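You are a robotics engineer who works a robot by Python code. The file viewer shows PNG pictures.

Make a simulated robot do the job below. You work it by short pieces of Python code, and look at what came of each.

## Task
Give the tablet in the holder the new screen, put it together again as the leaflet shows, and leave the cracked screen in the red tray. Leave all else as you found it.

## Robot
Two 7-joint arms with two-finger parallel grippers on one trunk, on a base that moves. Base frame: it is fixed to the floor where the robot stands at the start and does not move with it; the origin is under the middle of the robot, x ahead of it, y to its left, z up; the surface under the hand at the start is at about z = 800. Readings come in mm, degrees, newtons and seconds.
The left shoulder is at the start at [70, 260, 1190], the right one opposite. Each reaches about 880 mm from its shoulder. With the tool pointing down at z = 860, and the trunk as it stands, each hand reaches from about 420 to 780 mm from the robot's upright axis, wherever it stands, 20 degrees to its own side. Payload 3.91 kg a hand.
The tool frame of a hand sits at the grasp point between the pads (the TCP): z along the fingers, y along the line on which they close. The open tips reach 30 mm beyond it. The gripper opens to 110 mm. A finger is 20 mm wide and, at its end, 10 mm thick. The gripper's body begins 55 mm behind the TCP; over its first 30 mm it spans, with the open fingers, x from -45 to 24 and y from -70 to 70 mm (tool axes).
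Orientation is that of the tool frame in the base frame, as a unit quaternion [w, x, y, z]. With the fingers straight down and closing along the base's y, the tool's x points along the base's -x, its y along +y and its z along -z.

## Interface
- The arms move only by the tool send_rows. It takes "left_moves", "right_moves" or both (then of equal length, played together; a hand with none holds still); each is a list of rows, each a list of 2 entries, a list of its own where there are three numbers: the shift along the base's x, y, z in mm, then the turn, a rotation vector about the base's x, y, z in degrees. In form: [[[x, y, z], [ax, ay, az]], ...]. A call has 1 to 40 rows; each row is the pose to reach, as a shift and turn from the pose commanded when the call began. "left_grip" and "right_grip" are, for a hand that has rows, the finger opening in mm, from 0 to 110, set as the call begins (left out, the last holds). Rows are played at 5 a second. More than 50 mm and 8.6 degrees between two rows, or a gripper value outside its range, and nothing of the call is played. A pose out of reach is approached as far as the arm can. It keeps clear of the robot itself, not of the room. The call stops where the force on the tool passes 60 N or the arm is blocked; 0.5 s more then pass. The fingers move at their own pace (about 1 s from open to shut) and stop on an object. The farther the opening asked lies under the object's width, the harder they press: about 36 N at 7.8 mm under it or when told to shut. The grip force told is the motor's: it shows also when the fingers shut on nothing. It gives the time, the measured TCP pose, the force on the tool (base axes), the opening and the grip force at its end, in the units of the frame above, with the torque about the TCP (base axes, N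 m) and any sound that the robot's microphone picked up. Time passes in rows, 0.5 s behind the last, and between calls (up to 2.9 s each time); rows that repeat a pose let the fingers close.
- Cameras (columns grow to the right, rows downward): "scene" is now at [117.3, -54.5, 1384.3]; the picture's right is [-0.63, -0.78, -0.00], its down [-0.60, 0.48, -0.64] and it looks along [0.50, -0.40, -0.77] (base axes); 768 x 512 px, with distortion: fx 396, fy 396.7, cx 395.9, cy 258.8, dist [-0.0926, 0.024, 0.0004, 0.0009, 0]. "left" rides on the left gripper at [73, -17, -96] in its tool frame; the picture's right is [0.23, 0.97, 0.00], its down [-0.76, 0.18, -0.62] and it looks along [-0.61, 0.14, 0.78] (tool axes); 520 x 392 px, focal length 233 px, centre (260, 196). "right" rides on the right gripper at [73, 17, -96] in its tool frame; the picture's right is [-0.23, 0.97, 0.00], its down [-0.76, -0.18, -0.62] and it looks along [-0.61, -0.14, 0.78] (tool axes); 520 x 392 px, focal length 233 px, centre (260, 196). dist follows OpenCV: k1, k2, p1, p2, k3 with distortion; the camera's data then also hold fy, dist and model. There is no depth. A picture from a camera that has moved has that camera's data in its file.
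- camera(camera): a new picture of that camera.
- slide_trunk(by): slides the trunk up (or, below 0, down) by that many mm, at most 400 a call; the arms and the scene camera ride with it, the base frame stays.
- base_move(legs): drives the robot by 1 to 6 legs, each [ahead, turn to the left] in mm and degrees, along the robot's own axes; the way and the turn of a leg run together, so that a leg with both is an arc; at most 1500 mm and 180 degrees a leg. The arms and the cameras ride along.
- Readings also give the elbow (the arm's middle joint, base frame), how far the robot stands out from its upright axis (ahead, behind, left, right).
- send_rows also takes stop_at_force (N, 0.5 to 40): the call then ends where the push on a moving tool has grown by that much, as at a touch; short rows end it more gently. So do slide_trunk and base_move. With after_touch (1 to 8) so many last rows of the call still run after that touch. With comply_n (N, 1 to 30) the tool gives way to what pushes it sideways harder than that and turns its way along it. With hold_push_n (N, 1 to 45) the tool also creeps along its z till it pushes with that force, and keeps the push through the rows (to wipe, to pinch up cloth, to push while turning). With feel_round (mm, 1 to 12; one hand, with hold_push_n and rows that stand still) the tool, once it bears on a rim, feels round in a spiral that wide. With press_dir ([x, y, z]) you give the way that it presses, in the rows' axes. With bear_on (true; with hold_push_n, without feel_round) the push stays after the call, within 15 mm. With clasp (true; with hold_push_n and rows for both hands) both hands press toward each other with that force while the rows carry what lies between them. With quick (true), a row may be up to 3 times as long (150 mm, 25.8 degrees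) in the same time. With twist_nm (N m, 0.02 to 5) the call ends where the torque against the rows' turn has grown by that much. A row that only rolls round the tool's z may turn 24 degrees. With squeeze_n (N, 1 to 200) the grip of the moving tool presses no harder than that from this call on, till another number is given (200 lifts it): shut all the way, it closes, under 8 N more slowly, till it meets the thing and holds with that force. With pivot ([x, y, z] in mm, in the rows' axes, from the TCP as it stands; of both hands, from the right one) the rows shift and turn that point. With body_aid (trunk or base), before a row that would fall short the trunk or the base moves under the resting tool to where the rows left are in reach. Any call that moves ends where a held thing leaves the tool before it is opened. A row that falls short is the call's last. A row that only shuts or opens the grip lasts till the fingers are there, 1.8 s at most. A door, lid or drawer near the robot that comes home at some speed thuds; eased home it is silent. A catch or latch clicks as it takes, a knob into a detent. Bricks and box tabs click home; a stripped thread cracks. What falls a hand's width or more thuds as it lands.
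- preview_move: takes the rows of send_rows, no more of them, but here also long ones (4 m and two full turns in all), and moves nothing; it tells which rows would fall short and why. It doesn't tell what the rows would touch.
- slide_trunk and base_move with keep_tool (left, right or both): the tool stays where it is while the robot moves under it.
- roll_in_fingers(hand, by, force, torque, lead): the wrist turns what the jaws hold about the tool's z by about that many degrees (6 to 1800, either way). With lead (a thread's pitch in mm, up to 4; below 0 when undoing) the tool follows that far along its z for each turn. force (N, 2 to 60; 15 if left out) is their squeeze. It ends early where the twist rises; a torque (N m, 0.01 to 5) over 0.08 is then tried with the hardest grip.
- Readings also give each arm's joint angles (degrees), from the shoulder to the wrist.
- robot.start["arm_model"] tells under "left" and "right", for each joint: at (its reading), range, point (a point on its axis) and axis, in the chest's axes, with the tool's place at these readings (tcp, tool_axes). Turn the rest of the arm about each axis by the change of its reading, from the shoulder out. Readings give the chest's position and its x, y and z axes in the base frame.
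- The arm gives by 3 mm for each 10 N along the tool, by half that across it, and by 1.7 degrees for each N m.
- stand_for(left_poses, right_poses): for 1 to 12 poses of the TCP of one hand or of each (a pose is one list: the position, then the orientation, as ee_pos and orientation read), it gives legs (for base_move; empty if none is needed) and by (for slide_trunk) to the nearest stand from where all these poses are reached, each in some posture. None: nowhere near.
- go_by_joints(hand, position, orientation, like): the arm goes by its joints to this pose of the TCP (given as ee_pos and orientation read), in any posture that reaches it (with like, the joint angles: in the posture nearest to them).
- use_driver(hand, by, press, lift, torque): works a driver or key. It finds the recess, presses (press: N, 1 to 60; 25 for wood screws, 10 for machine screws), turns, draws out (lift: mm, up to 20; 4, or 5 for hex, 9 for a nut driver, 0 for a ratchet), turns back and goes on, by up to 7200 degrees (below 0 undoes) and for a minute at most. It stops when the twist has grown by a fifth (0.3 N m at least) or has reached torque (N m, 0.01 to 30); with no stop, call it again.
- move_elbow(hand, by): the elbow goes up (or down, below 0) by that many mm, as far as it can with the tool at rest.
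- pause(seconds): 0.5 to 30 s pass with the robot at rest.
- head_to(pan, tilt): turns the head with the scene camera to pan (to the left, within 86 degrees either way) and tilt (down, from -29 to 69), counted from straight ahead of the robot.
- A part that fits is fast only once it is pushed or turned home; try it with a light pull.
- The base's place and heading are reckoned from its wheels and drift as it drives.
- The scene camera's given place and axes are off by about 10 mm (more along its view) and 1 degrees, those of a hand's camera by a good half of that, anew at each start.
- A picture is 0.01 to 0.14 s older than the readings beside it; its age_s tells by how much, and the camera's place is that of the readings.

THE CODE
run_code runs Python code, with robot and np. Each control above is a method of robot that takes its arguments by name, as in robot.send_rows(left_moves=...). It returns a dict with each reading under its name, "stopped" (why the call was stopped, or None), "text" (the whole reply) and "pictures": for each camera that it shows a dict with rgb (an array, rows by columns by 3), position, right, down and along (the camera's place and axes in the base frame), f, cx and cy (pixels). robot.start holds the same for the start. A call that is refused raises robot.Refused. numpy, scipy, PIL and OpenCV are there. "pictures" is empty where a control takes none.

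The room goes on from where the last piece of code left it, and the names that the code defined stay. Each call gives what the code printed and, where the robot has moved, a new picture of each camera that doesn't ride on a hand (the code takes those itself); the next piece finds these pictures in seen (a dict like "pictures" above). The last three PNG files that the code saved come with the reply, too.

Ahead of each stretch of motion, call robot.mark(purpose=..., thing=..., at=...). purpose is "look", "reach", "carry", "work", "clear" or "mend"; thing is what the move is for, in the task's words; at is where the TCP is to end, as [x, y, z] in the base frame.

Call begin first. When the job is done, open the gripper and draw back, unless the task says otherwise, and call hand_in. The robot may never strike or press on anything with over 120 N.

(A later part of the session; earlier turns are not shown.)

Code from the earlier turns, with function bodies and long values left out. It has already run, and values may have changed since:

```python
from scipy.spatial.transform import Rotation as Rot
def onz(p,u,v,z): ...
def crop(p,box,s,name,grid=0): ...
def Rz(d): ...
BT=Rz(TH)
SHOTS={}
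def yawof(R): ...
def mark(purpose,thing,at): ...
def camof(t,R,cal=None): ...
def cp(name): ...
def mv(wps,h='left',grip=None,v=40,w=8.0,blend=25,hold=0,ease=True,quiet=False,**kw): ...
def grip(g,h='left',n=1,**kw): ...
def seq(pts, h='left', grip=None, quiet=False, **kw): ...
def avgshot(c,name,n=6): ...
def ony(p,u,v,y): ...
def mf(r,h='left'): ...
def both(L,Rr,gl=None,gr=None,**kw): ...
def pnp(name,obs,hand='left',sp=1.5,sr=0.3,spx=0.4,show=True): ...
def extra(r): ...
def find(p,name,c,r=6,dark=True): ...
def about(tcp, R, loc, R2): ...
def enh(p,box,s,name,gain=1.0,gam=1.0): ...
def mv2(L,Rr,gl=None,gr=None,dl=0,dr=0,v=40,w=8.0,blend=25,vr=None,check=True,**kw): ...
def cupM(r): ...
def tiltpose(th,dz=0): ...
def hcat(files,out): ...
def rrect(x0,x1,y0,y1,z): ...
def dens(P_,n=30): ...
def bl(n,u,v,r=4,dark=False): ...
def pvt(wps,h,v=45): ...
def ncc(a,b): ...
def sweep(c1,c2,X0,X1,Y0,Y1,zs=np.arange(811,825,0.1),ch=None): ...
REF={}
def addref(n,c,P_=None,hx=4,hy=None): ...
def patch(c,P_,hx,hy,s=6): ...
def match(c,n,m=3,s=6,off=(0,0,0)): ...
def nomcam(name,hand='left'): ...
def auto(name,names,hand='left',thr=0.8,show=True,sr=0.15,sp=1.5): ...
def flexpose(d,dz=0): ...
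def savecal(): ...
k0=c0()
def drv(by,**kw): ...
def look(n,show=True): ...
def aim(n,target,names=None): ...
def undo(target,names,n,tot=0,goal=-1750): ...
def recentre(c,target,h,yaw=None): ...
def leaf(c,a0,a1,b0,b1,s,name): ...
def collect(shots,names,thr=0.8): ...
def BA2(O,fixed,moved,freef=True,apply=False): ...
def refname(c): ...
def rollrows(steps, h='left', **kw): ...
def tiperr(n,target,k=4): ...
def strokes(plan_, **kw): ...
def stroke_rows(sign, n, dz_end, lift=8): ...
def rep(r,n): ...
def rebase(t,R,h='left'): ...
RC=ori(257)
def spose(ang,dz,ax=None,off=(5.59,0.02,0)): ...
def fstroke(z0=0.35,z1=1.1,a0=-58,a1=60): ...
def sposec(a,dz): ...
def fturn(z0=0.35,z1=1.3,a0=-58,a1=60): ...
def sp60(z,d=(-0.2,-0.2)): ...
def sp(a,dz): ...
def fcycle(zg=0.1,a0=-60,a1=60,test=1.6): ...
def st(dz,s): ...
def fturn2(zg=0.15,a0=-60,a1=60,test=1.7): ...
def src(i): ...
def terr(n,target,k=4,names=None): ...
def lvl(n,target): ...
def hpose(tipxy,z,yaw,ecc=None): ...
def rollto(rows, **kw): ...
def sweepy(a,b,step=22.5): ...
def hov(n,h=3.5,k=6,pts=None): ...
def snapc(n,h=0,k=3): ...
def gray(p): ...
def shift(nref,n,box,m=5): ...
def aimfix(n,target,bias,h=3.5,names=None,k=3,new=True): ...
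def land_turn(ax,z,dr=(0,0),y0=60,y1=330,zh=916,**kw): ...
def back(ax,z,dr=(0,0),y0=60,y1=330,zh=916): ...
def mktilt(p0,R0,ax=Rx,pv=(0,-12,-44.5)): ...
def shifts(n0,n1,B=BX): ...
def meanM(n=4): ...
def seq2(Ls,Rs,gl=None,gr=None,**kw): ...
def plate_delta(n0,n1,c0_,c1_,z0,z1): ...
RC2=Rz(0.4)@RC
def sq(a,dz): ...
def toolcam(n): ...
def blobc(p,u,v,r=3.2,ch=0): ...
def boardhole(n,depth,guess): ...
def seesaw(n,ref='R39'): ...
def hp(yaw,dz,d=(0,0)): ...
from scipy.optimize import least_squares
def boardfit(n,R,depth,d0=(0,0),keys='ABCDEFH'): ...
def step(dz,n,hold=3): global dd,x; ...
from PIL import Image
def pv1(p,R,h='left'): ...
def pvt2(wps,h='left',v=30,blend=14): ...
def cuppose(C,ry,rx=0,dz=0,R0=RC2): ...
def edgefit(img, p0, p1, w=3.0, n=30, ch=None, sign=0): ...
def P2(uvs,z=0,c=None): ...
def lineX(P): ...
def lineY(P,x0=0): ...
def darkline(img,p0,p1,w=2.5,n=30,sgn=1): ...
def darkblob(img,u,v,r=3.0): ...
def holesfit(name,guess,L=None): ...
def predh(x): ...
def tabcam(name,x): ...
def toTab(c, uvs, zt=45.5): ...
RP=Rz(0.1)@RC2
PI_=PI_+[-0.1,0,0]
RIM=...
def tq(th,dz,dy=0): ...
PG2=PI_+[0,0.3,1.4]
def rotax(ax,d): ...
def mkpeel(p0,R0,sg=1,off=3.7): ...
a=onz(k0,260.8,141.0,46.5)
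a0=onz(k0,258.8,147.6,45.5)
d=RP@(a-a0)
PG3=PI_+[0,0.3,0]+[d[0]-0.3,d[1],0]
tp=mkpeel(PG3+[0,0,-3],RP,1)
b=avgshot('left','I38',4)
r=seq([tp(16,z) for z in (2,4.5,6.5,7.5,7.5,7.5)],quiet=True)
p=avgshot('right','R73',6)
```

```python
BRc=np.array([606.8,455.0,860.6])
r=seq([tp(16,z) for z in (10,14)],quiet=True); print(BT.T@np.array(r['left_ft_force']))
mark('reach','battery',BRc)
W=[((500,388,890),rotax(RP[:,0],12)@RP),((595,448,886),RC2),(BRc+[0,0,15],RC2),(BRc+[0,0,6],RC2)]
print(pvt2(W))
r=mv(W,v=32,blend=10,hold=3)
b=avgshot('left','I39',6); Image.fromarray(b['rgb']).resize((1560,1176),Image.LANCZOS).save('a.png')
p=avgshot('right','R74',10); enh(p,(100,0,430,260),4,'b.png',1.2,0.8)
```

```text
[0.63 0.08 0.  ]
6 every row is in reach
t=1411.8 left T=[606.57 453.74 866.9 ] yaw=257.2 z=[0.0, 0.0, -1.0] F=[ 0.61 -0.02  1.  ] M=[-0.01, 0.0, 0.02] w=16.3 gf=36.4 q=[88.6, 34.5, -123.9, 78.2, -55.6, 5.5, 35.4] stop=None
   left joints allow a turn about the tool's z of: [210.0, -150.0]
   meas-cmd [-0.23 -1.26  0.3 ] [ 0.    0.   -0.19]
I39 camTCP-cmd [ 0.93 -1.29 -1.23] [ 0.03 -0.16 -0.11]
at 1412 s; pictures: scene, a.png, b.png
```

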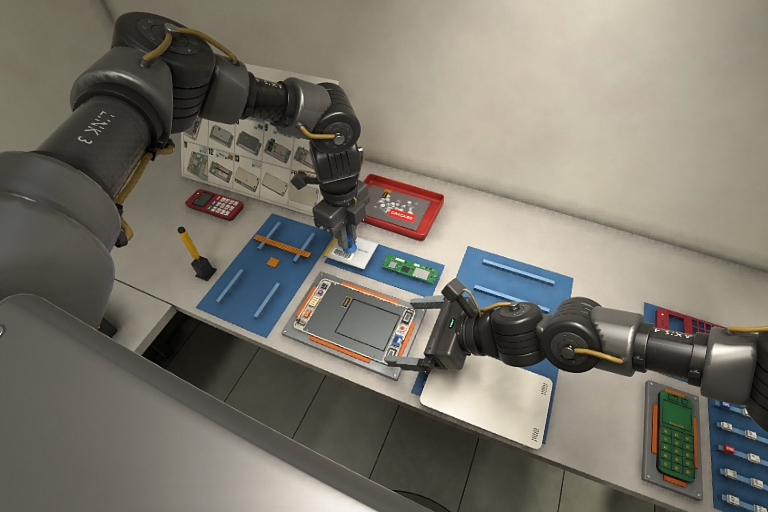

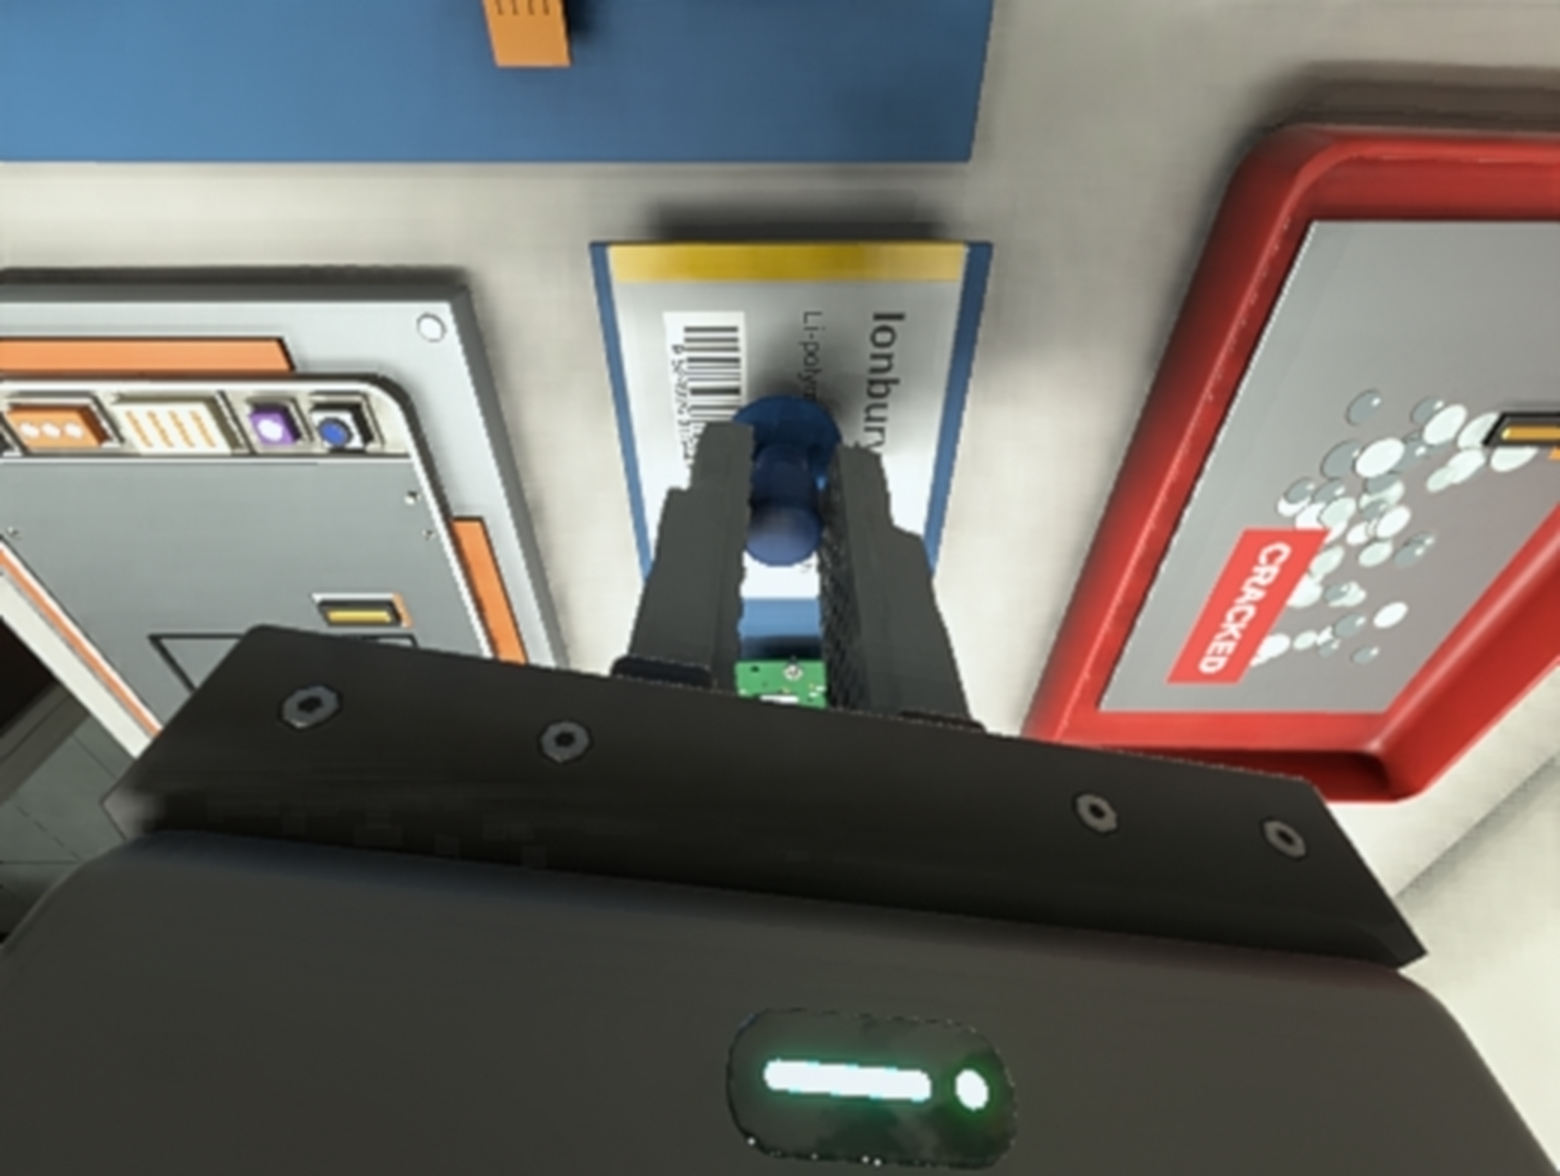

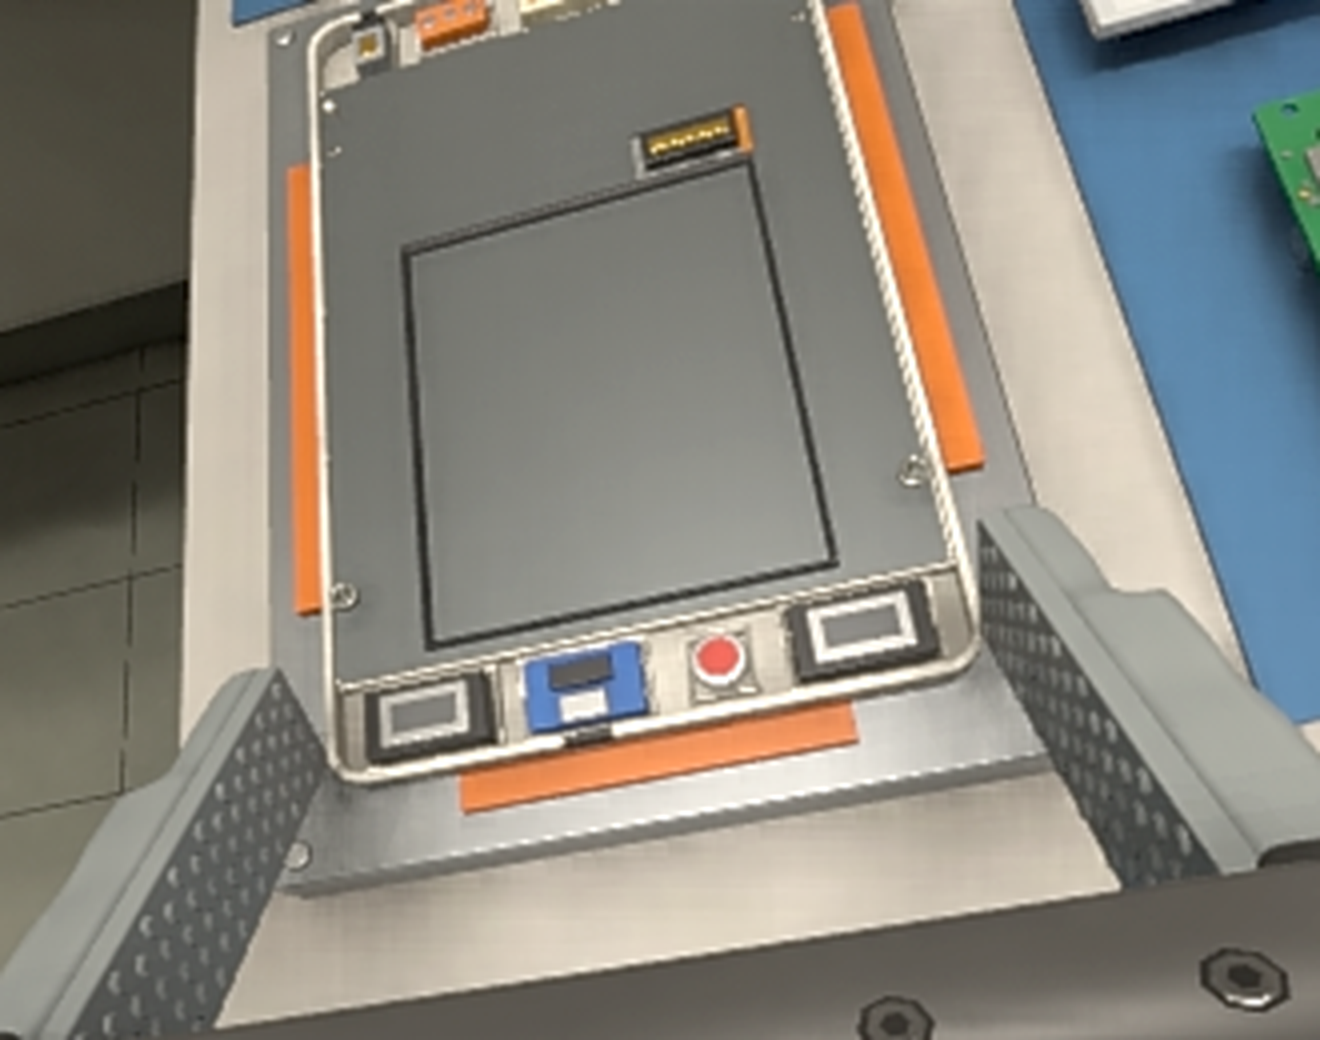

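```python
r=seq([(BRc+[0,0,z],RC2) for z in (3.5,1,-0.8,-2.2,-2.8,-2.8,-2.8)],quiet=True); print(mf(r),cupM(r),r.get('heard'))
if mf(r)[2]<5.5:
    dz=-2.8-(6.5-mf(r)[2])/2.5
    r=seq([(BRc+[0,0,dz],RC2)]*4,quiet=True); print(dz,mf(r),cupM(r),r.get('heard'))
b=avgshot('left','I40',8)
def vcam(name,zt=45.5):
    c=camof(np.array([0,0,zt]),RC2); c['rgb']=SHOTS[name]['rgb']; return c
def relpose(cA,cB,pts,hx=6,m=6,z=0,guess=(0,0)):
    A=[];B=[]
    for i,P_ in enumerate(pts):
        REF.pop('_t',None); addref('_t',cA,[P_[0],P_[1],z],hx); o=match(cB,'_t',m,off=(guess[0],guess[1],0))
        if o: print(P_,np.round(o[0][:2]-P_[:2],2),round(o[1],2))
        if o and o[1]>0.6: A.append(P_[:2]); B.append(o[0][:2])
    A=np.array(A,float);B=np.array(B)
    f=lambda x:((1+x[3])*A@Rz(x[2])[:2,:2].T+x[:2]-B).ravel()
    s=least_squares(f,[0,0,0,0],loss='soft_l1',f_scale=0.15); return s.x,np.abs(s.fun).max()
cA=vcam('H32'); cB=vcam('I40')
pts=[onz(cA,u,v,0)[:2] for u,v in ((221,111),(246,111),(296,113),(270,113),(296,135),(226,133),(269,192))]
print(relpose(cA,cB,pts,hx=4.5,m=5,guess=(0,3)))
crop(SHOTS['H32'],(170,60,350,220),5,'t1.png',10); crop(b,(170,60,350,220),5,'t2.png',10); hcat(['t1.png','t2.png'],'a.png')
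```

```text
[-0.31  0.7   7.19] [-0.02  0.02  0.01] None
I40 camTCP-cmd [ 0.04 -1.74  1.47] [ 0.03 -0.19 -0.22]
[-25.46  24.84] [0.62 2.33] 0.78
[-9.56 24.82] [0.42 2.36] 0.91
[22.32 23.49] [0.47 2.37] 0.98
[ 5.72 23.52] [0.66 2.45] 0.2
[23.77  8.5 ] [0.51 2.35] 0.96
[-23.66  10.01] [0.4  2.39] 0.64
[  6.58 -40.94] [ 0.01 -0.5 ] 0.97
(array([ 0.36,  2.21, -0.28,  0.  ]), np.float64(2.500328716653577))
at 1413 s; pictures: scene, a.png
```

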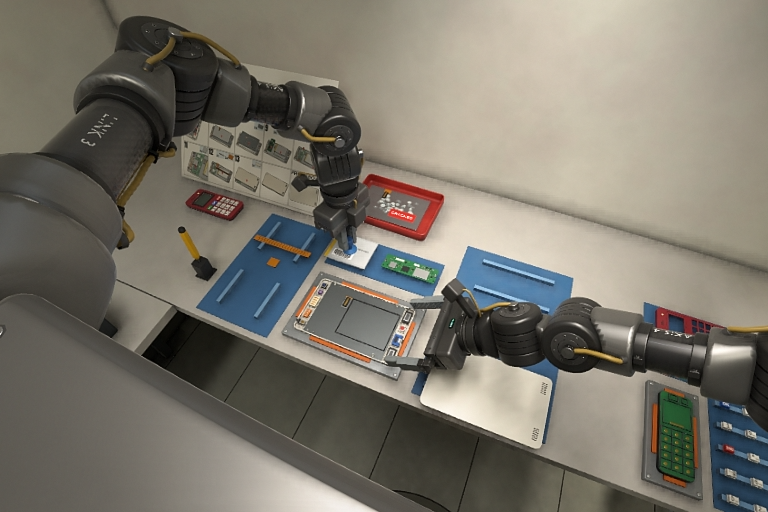

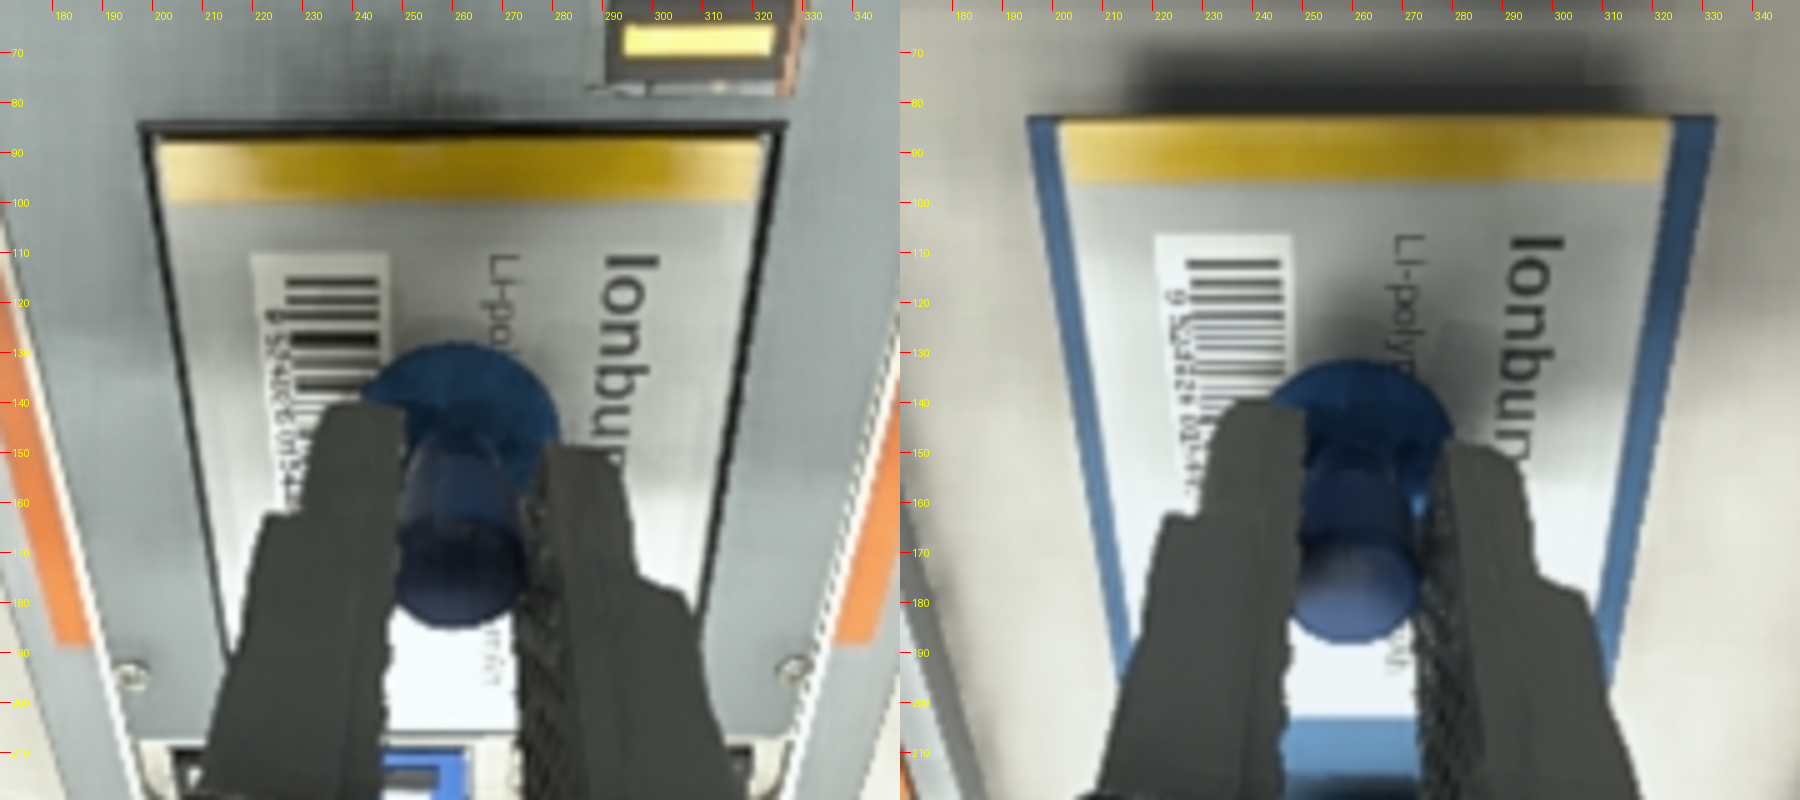

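```python
cH=cp('H32'); print(cH['tcp'],yawof(cH['R']))
BF=[]
for n,(u,v,z,hx,hy) in dict(bconn=(308.5,67,818.4,11,3.5),bcN=(198.5,217,818.0,5,6),bcF=(324.5,216,818.0,5,6),bNR=(195.4,194.3,819.3,6,6),bFR=(328,193,819.3,6,6)).items():
    REF.pop(n,None); addref(n,cH,onz(cH,u,v,z),hx,hy); BF.append(n)
BTGT=cH['tcp']+[-0.5,-2.37,0]
BI=np.array([456.8-0.5,350.5-2.37,866.4]); RBt=RC
mark('carry','battery',BI)
W=[(BRc+[0,0,5],RC2),(BRc+[-4,-2,28],RC2),(BI+[25,20,26],RBt),(BI+[2,2,16],RBt),(BI+[0,0,5],RBt)]
print(pvt2(W))
r=mv(W,v=26,blend=10,hold=3)
b=avgshot('left','I41',8); c=auto('I41',BF,thr=0.6); print(c['tcp']-BTGT,yawof(c['R'])-yawof(cH['R']))
crop(b,(150,20,370,240),5,'a.png',10)
p=avgshot('right','R75',8); enh(p,(160,0,370,220),5,'b.png',1.2,0.8)
```

```text
[456.83 350.51 863.8 ] 257.0
8 every row is in reach
t=1416.2 left T=[455.34 346.6  871.4 ] yaw=257.2 z=[-0.007, -0.003, -1.0] F=[-0.55  0.31 -0.6 ] M=[-0.01, 0.02, -0.01] w=16.3 gf=35.9 q=[89.2, 31.5, -124.4, 114.9, -57.9, -14.3, 69.0] stop=None
   left joints allow a turn about the tool's z of: [240.0, -100.0]
   meas-cmd [-0.96 -1.53  0.  ] [-0.15  0.38  0.21]
I41 camTCP-cmd [ 0.23 -1.17 -2.08] [-0.17  0.28  0.13]
I41 true-cmd [-0.58  0.53 -2.78  0.03  0.07  0.4 ] res px {'bconn': [-0.2, 0.1], 'bcN': [-0.2, -0.1], 'bcF': [0.4, -0.4], 'bNR': [0.1, 0.2], 'bFR': [0.1, 0.0]}
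[-0.6   0.52  4.82] 0.40090077439185734
at 1416 s; pictures: scene, a.png, b.png
```

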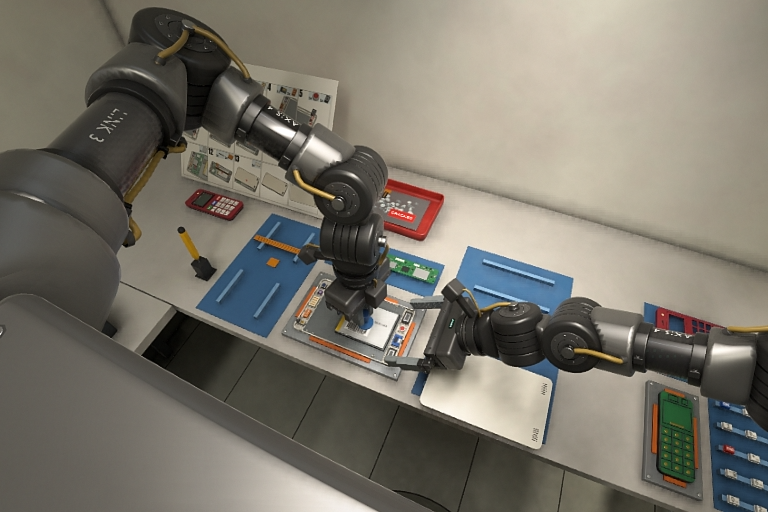

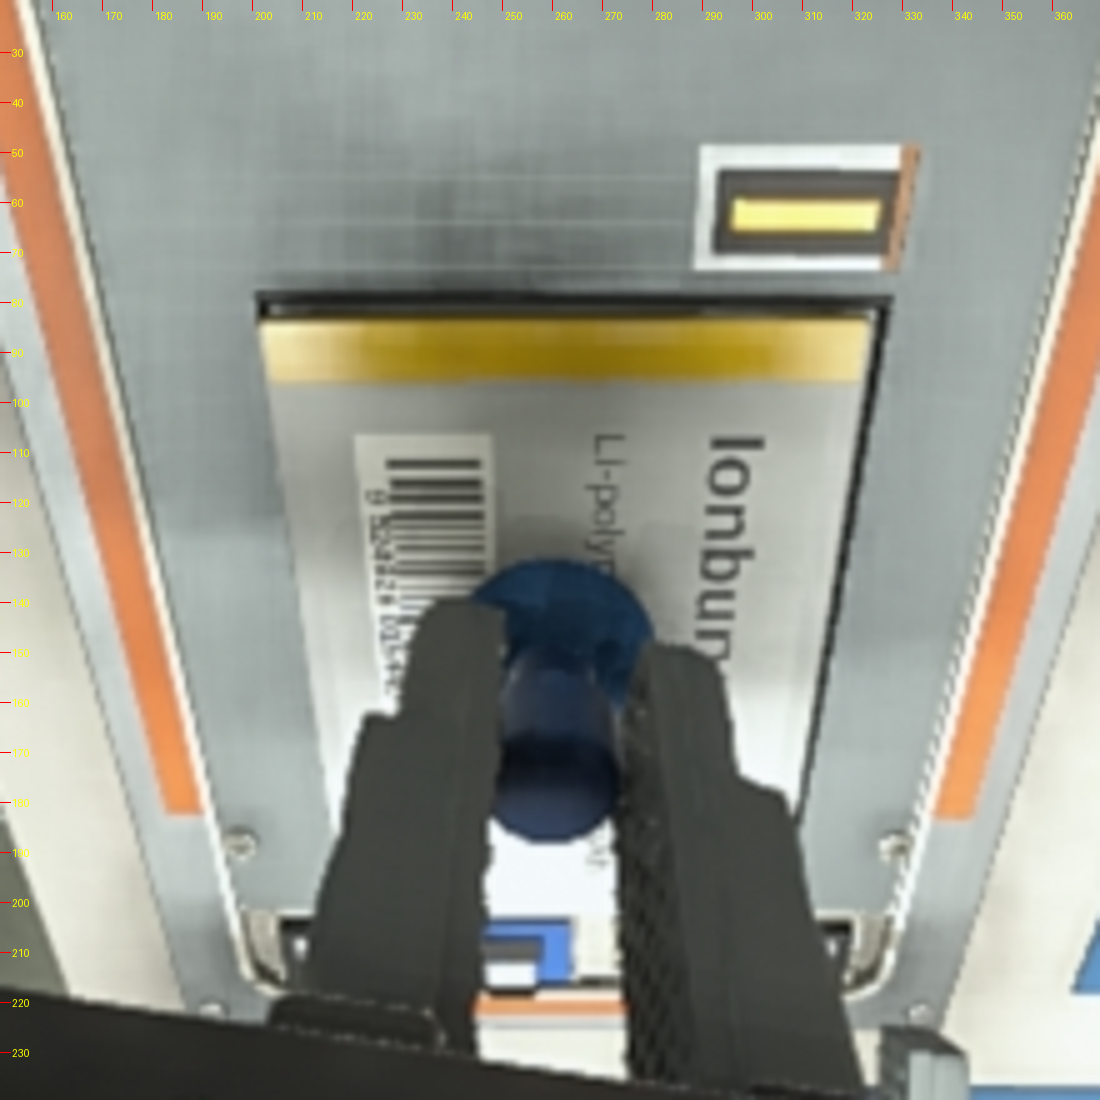

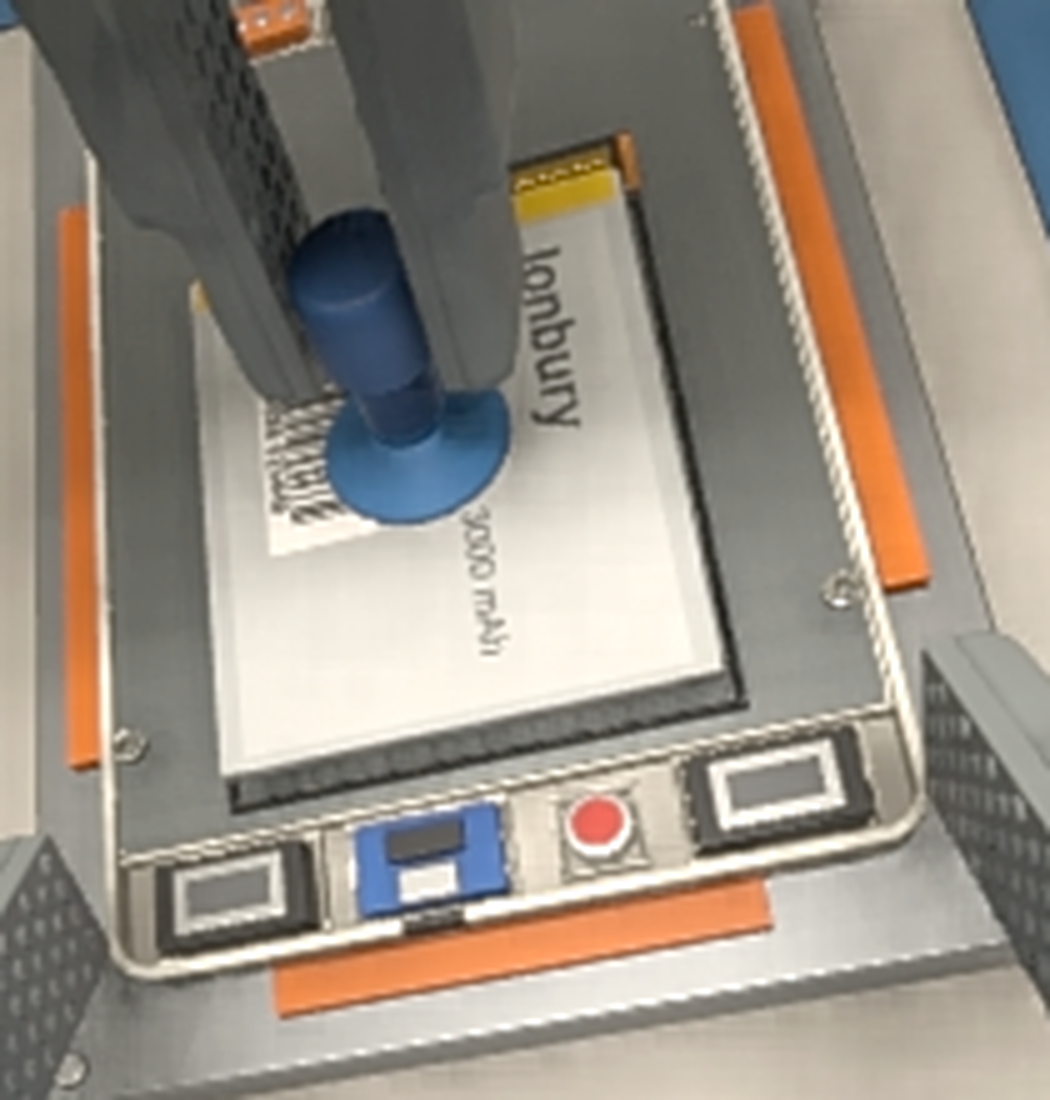

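```python
BI=BI+[0.8,-0.5,0]; RBt=Rz(-0.4)@RC
r=seq([(BI+[0,0,z],RBt) for z in (4,3,2.5,2.5,2.5)],quiet=True); print(mf(r))
b=avgshot('left','I42',8); c=auto('I42',BF,thr=0.6); print(c['tcp']-BTGT,yawof(c['R'])-yawof(cH['R']))
crop(b,(150,20,370,240),5,'a.png',10)
p=avgshot('right','R76',8); enh(p,(160,0,370,220),5,'b.png',1.2,0.8)
```

```text
[-0.07  0.07 -0.72]
I42 camTCP-cmd [ 1.01 -2.06 -1.36] [-0.18  0.32  0.05]
I42 true-cmd [ 0.17 -0.1  -1.93  0.03  0.04  0.24] res px {'bconn': [-0.1, -0.1], 'bcN': [-0.1, -0.2], 'bcF': [0.5, -0.8], 'bNR': [0.3, 0.4], 'bFR': [-0.4, 0.6]}
[ 0.94 -0.61  3.17] -0.16020932982576142
at 1417 s; pictures: scene, a.png, b.png
```

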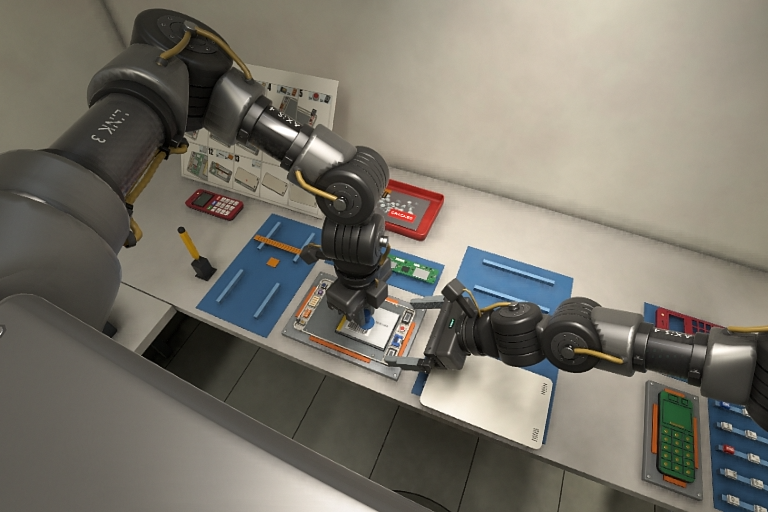

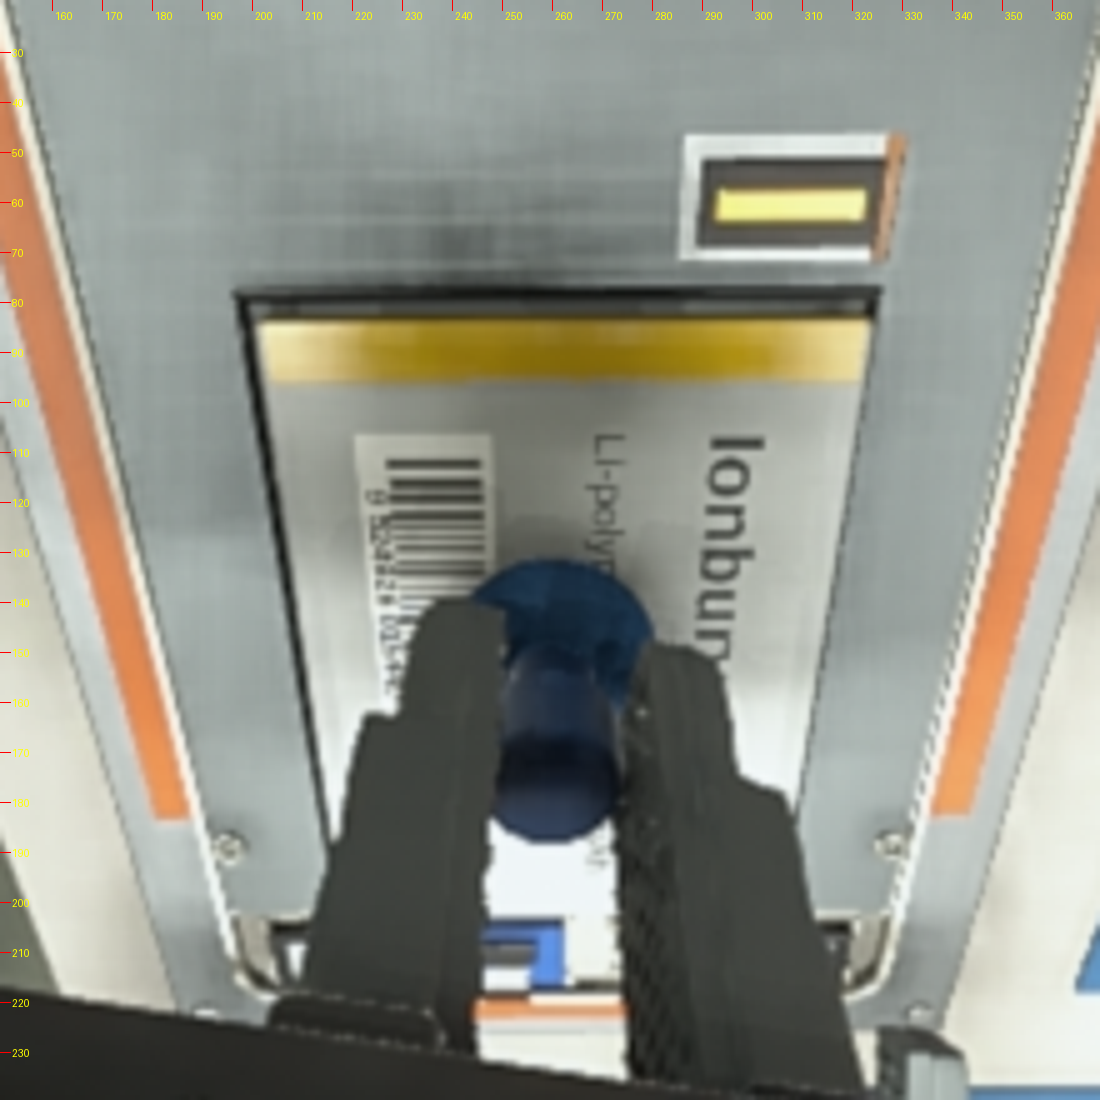

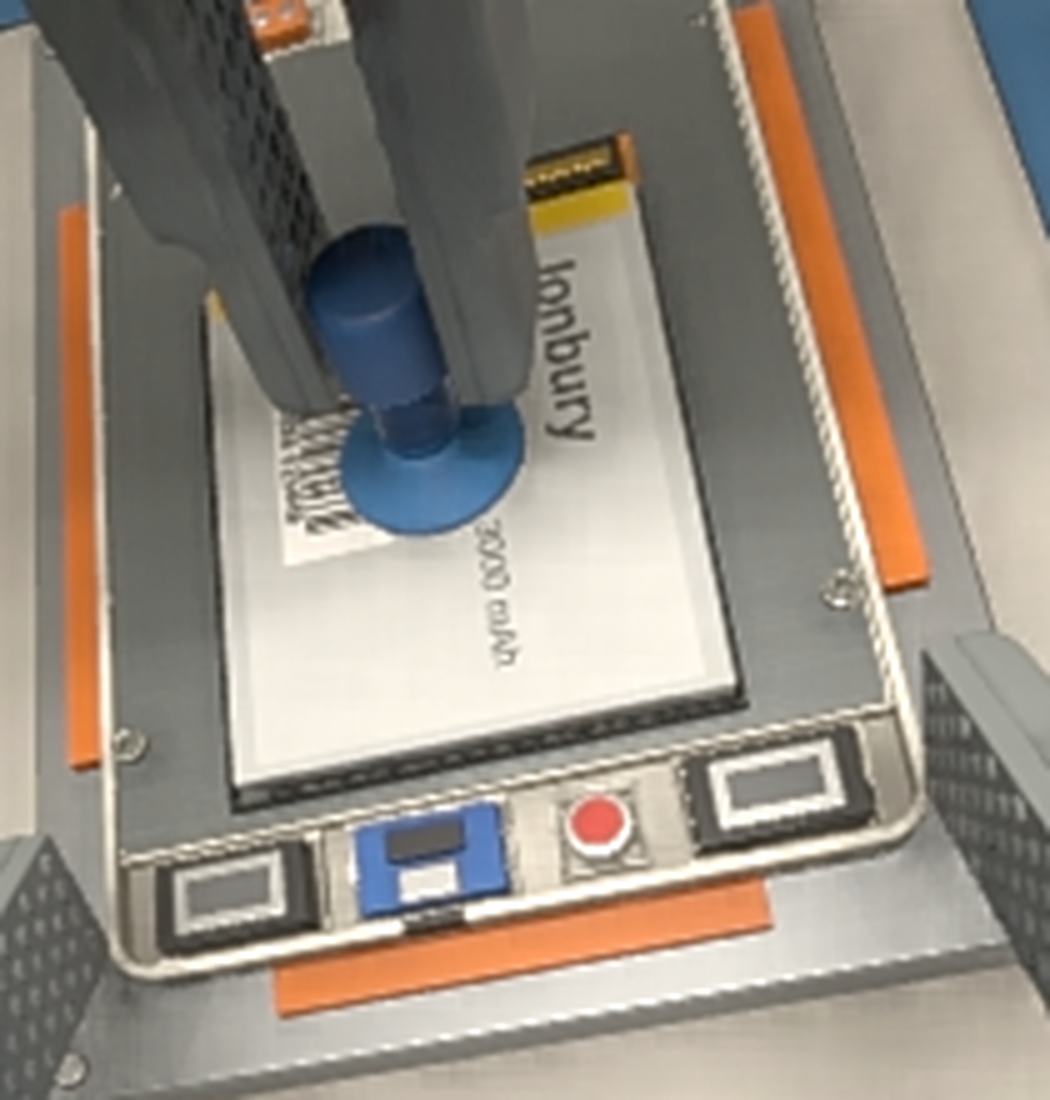

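```python
BI=BI+[-0.45,0.45,0]; RBt=Rz(-0.3)@RC
r=seq([(BI+[0,0,z],RBt) for z in (2.3,1.9,1.3,0.8,0.8,0.8,0.8)],quiet=True); print(mf(r),cupM(r))
b=avgshot('left','I43',8); c=auto('I43',BF,thr=0.6); print(c['tcp']-BTGT,yawof(c['R'])-yawof(cH['R']))
crop(b,(150,20,370,240),5,'a.png',10)
p=avgshot('right','R77',8); enh(p,(160,0,370,220),5,'b.png',1.2,0.8)
```

```text
[-0.21  0.42 -0.29] [-0.03  0.01  0.02]
I43 camTCP-cmd [ 0.99 -1.86 -1.27] [-0.1   0.32 -0.01]
I43 true-cmd [-0.26  0.12 -2.    0.03  0.05  0.18] res px {'bconn': [-0.1, -0.1], 'bcN': [-0.3, -0.2], 'bcF': [0.3, -0.4], 'bNR': [0.4, 0.4], 'bFR': [-0.2, 0.2]}
[0.07 0.06 1.4 ] -0.12031942787996286
at 1419 s; pictures: scene, a.png, b.png
```

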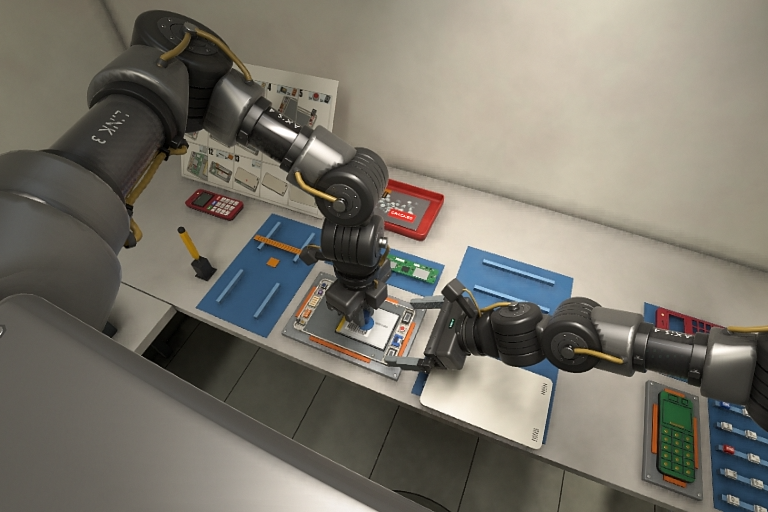

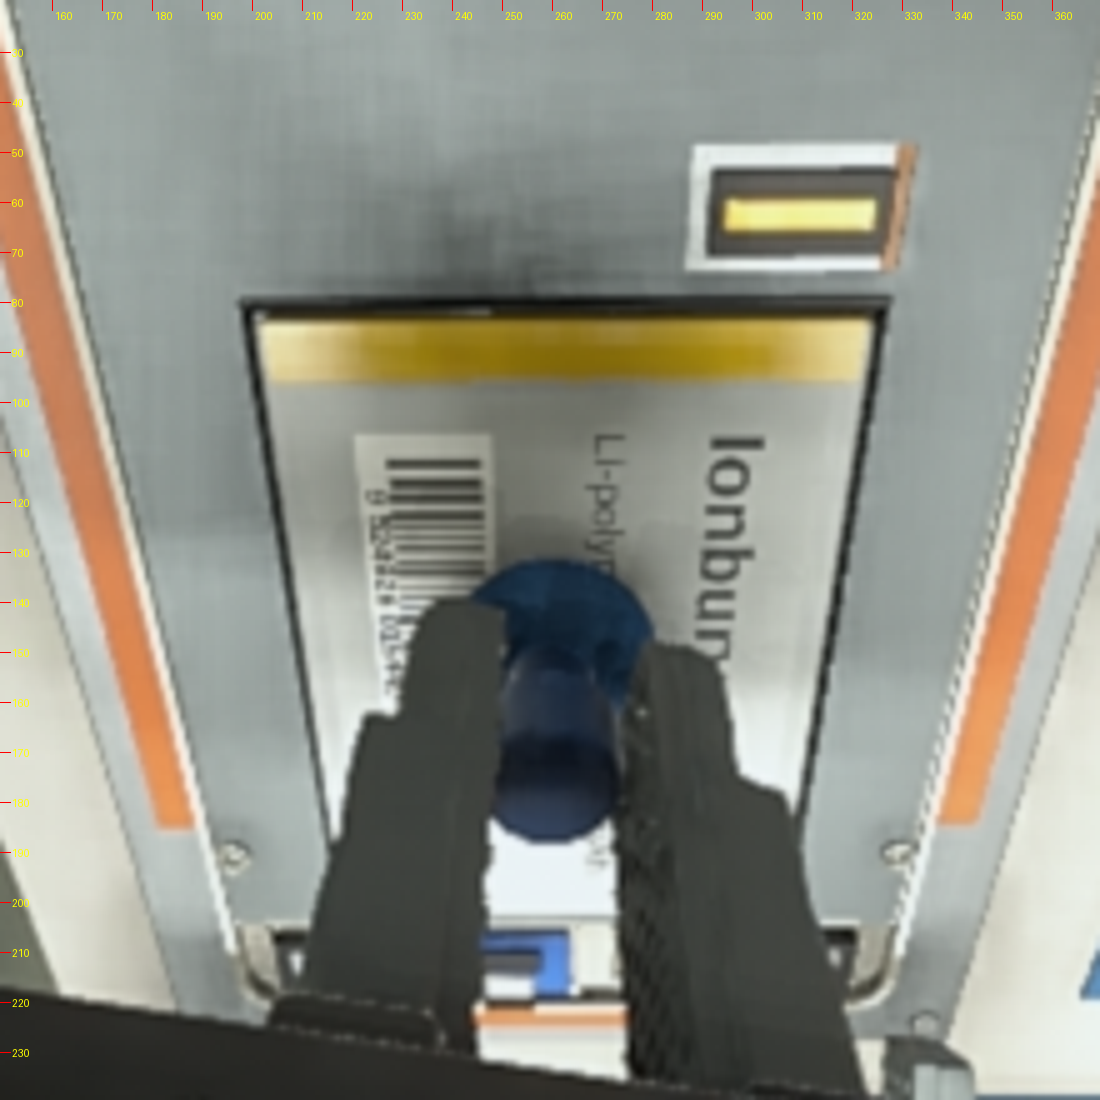

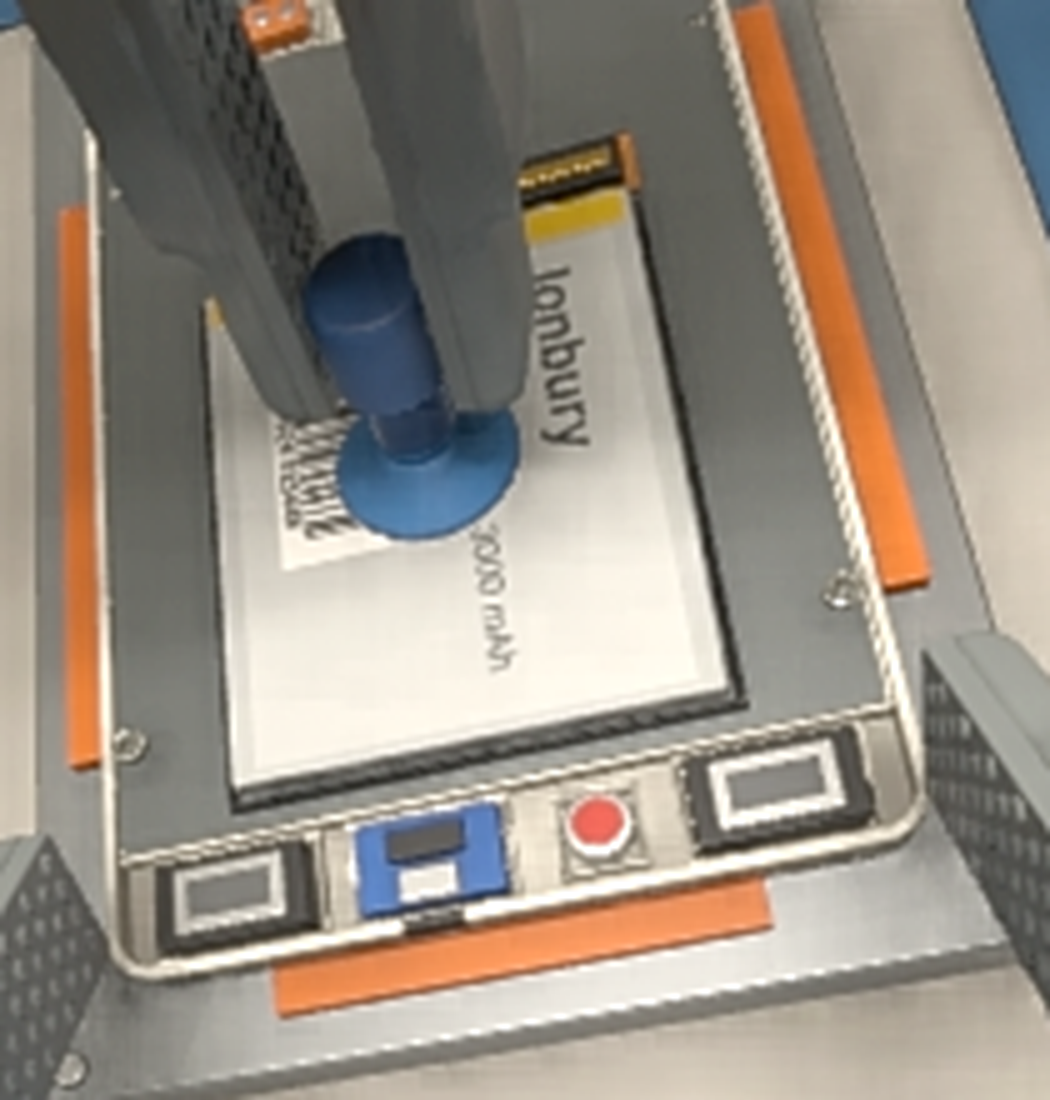

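```python
BI=BI+[0.1,-0.1,0]
r=seq([(BI+[0,0,z],RBt) for z in (0.1,-0.8,-1.8,-2.8,-3.4,-3.4,-3.4)],quiet=True); print(mf(r),cupM(r),r.get('heard'))
b=avgshot('left','I44',8); c=auto('I44',BF,thr=0.6); print(c['tcp']-BTGT,yawof(c['R'])-yawof(cH['R']))
crop(SHOTS['H32'],(170,40,350,230),5,'t1.png',10); crop(b,(170,40,350,230),5,'t2.png',10); hcat(['t1.png','t2.png'],'a.png')
p=avgshot('right','R78',8); enh(p,(160,0,370,220),5,'b.png',1.2,0.8)
```

```text
[-0.91  1.16  9.85] [-0.08  0.06  0.  ] None
I44 camTCP-cmd [ 1.32 -1.35  1.75] [-0.11  0.25 -0.07]
I44 true-cmd [-0.02  0.29  1.32  0.01  0.11  0.23] res px {'bconn': [-0.0, -0.1], 'bcN': [-0.2, 0.0], 'bcF': [0.3, -0.6], 'bNR': [0.1, 0.3], 'bFR': [-0.2, 0.2]}
[0.4  0.13 0.52] -0.07189084417484537
at 1420 s; pictures: scene, a.png, b.png
```

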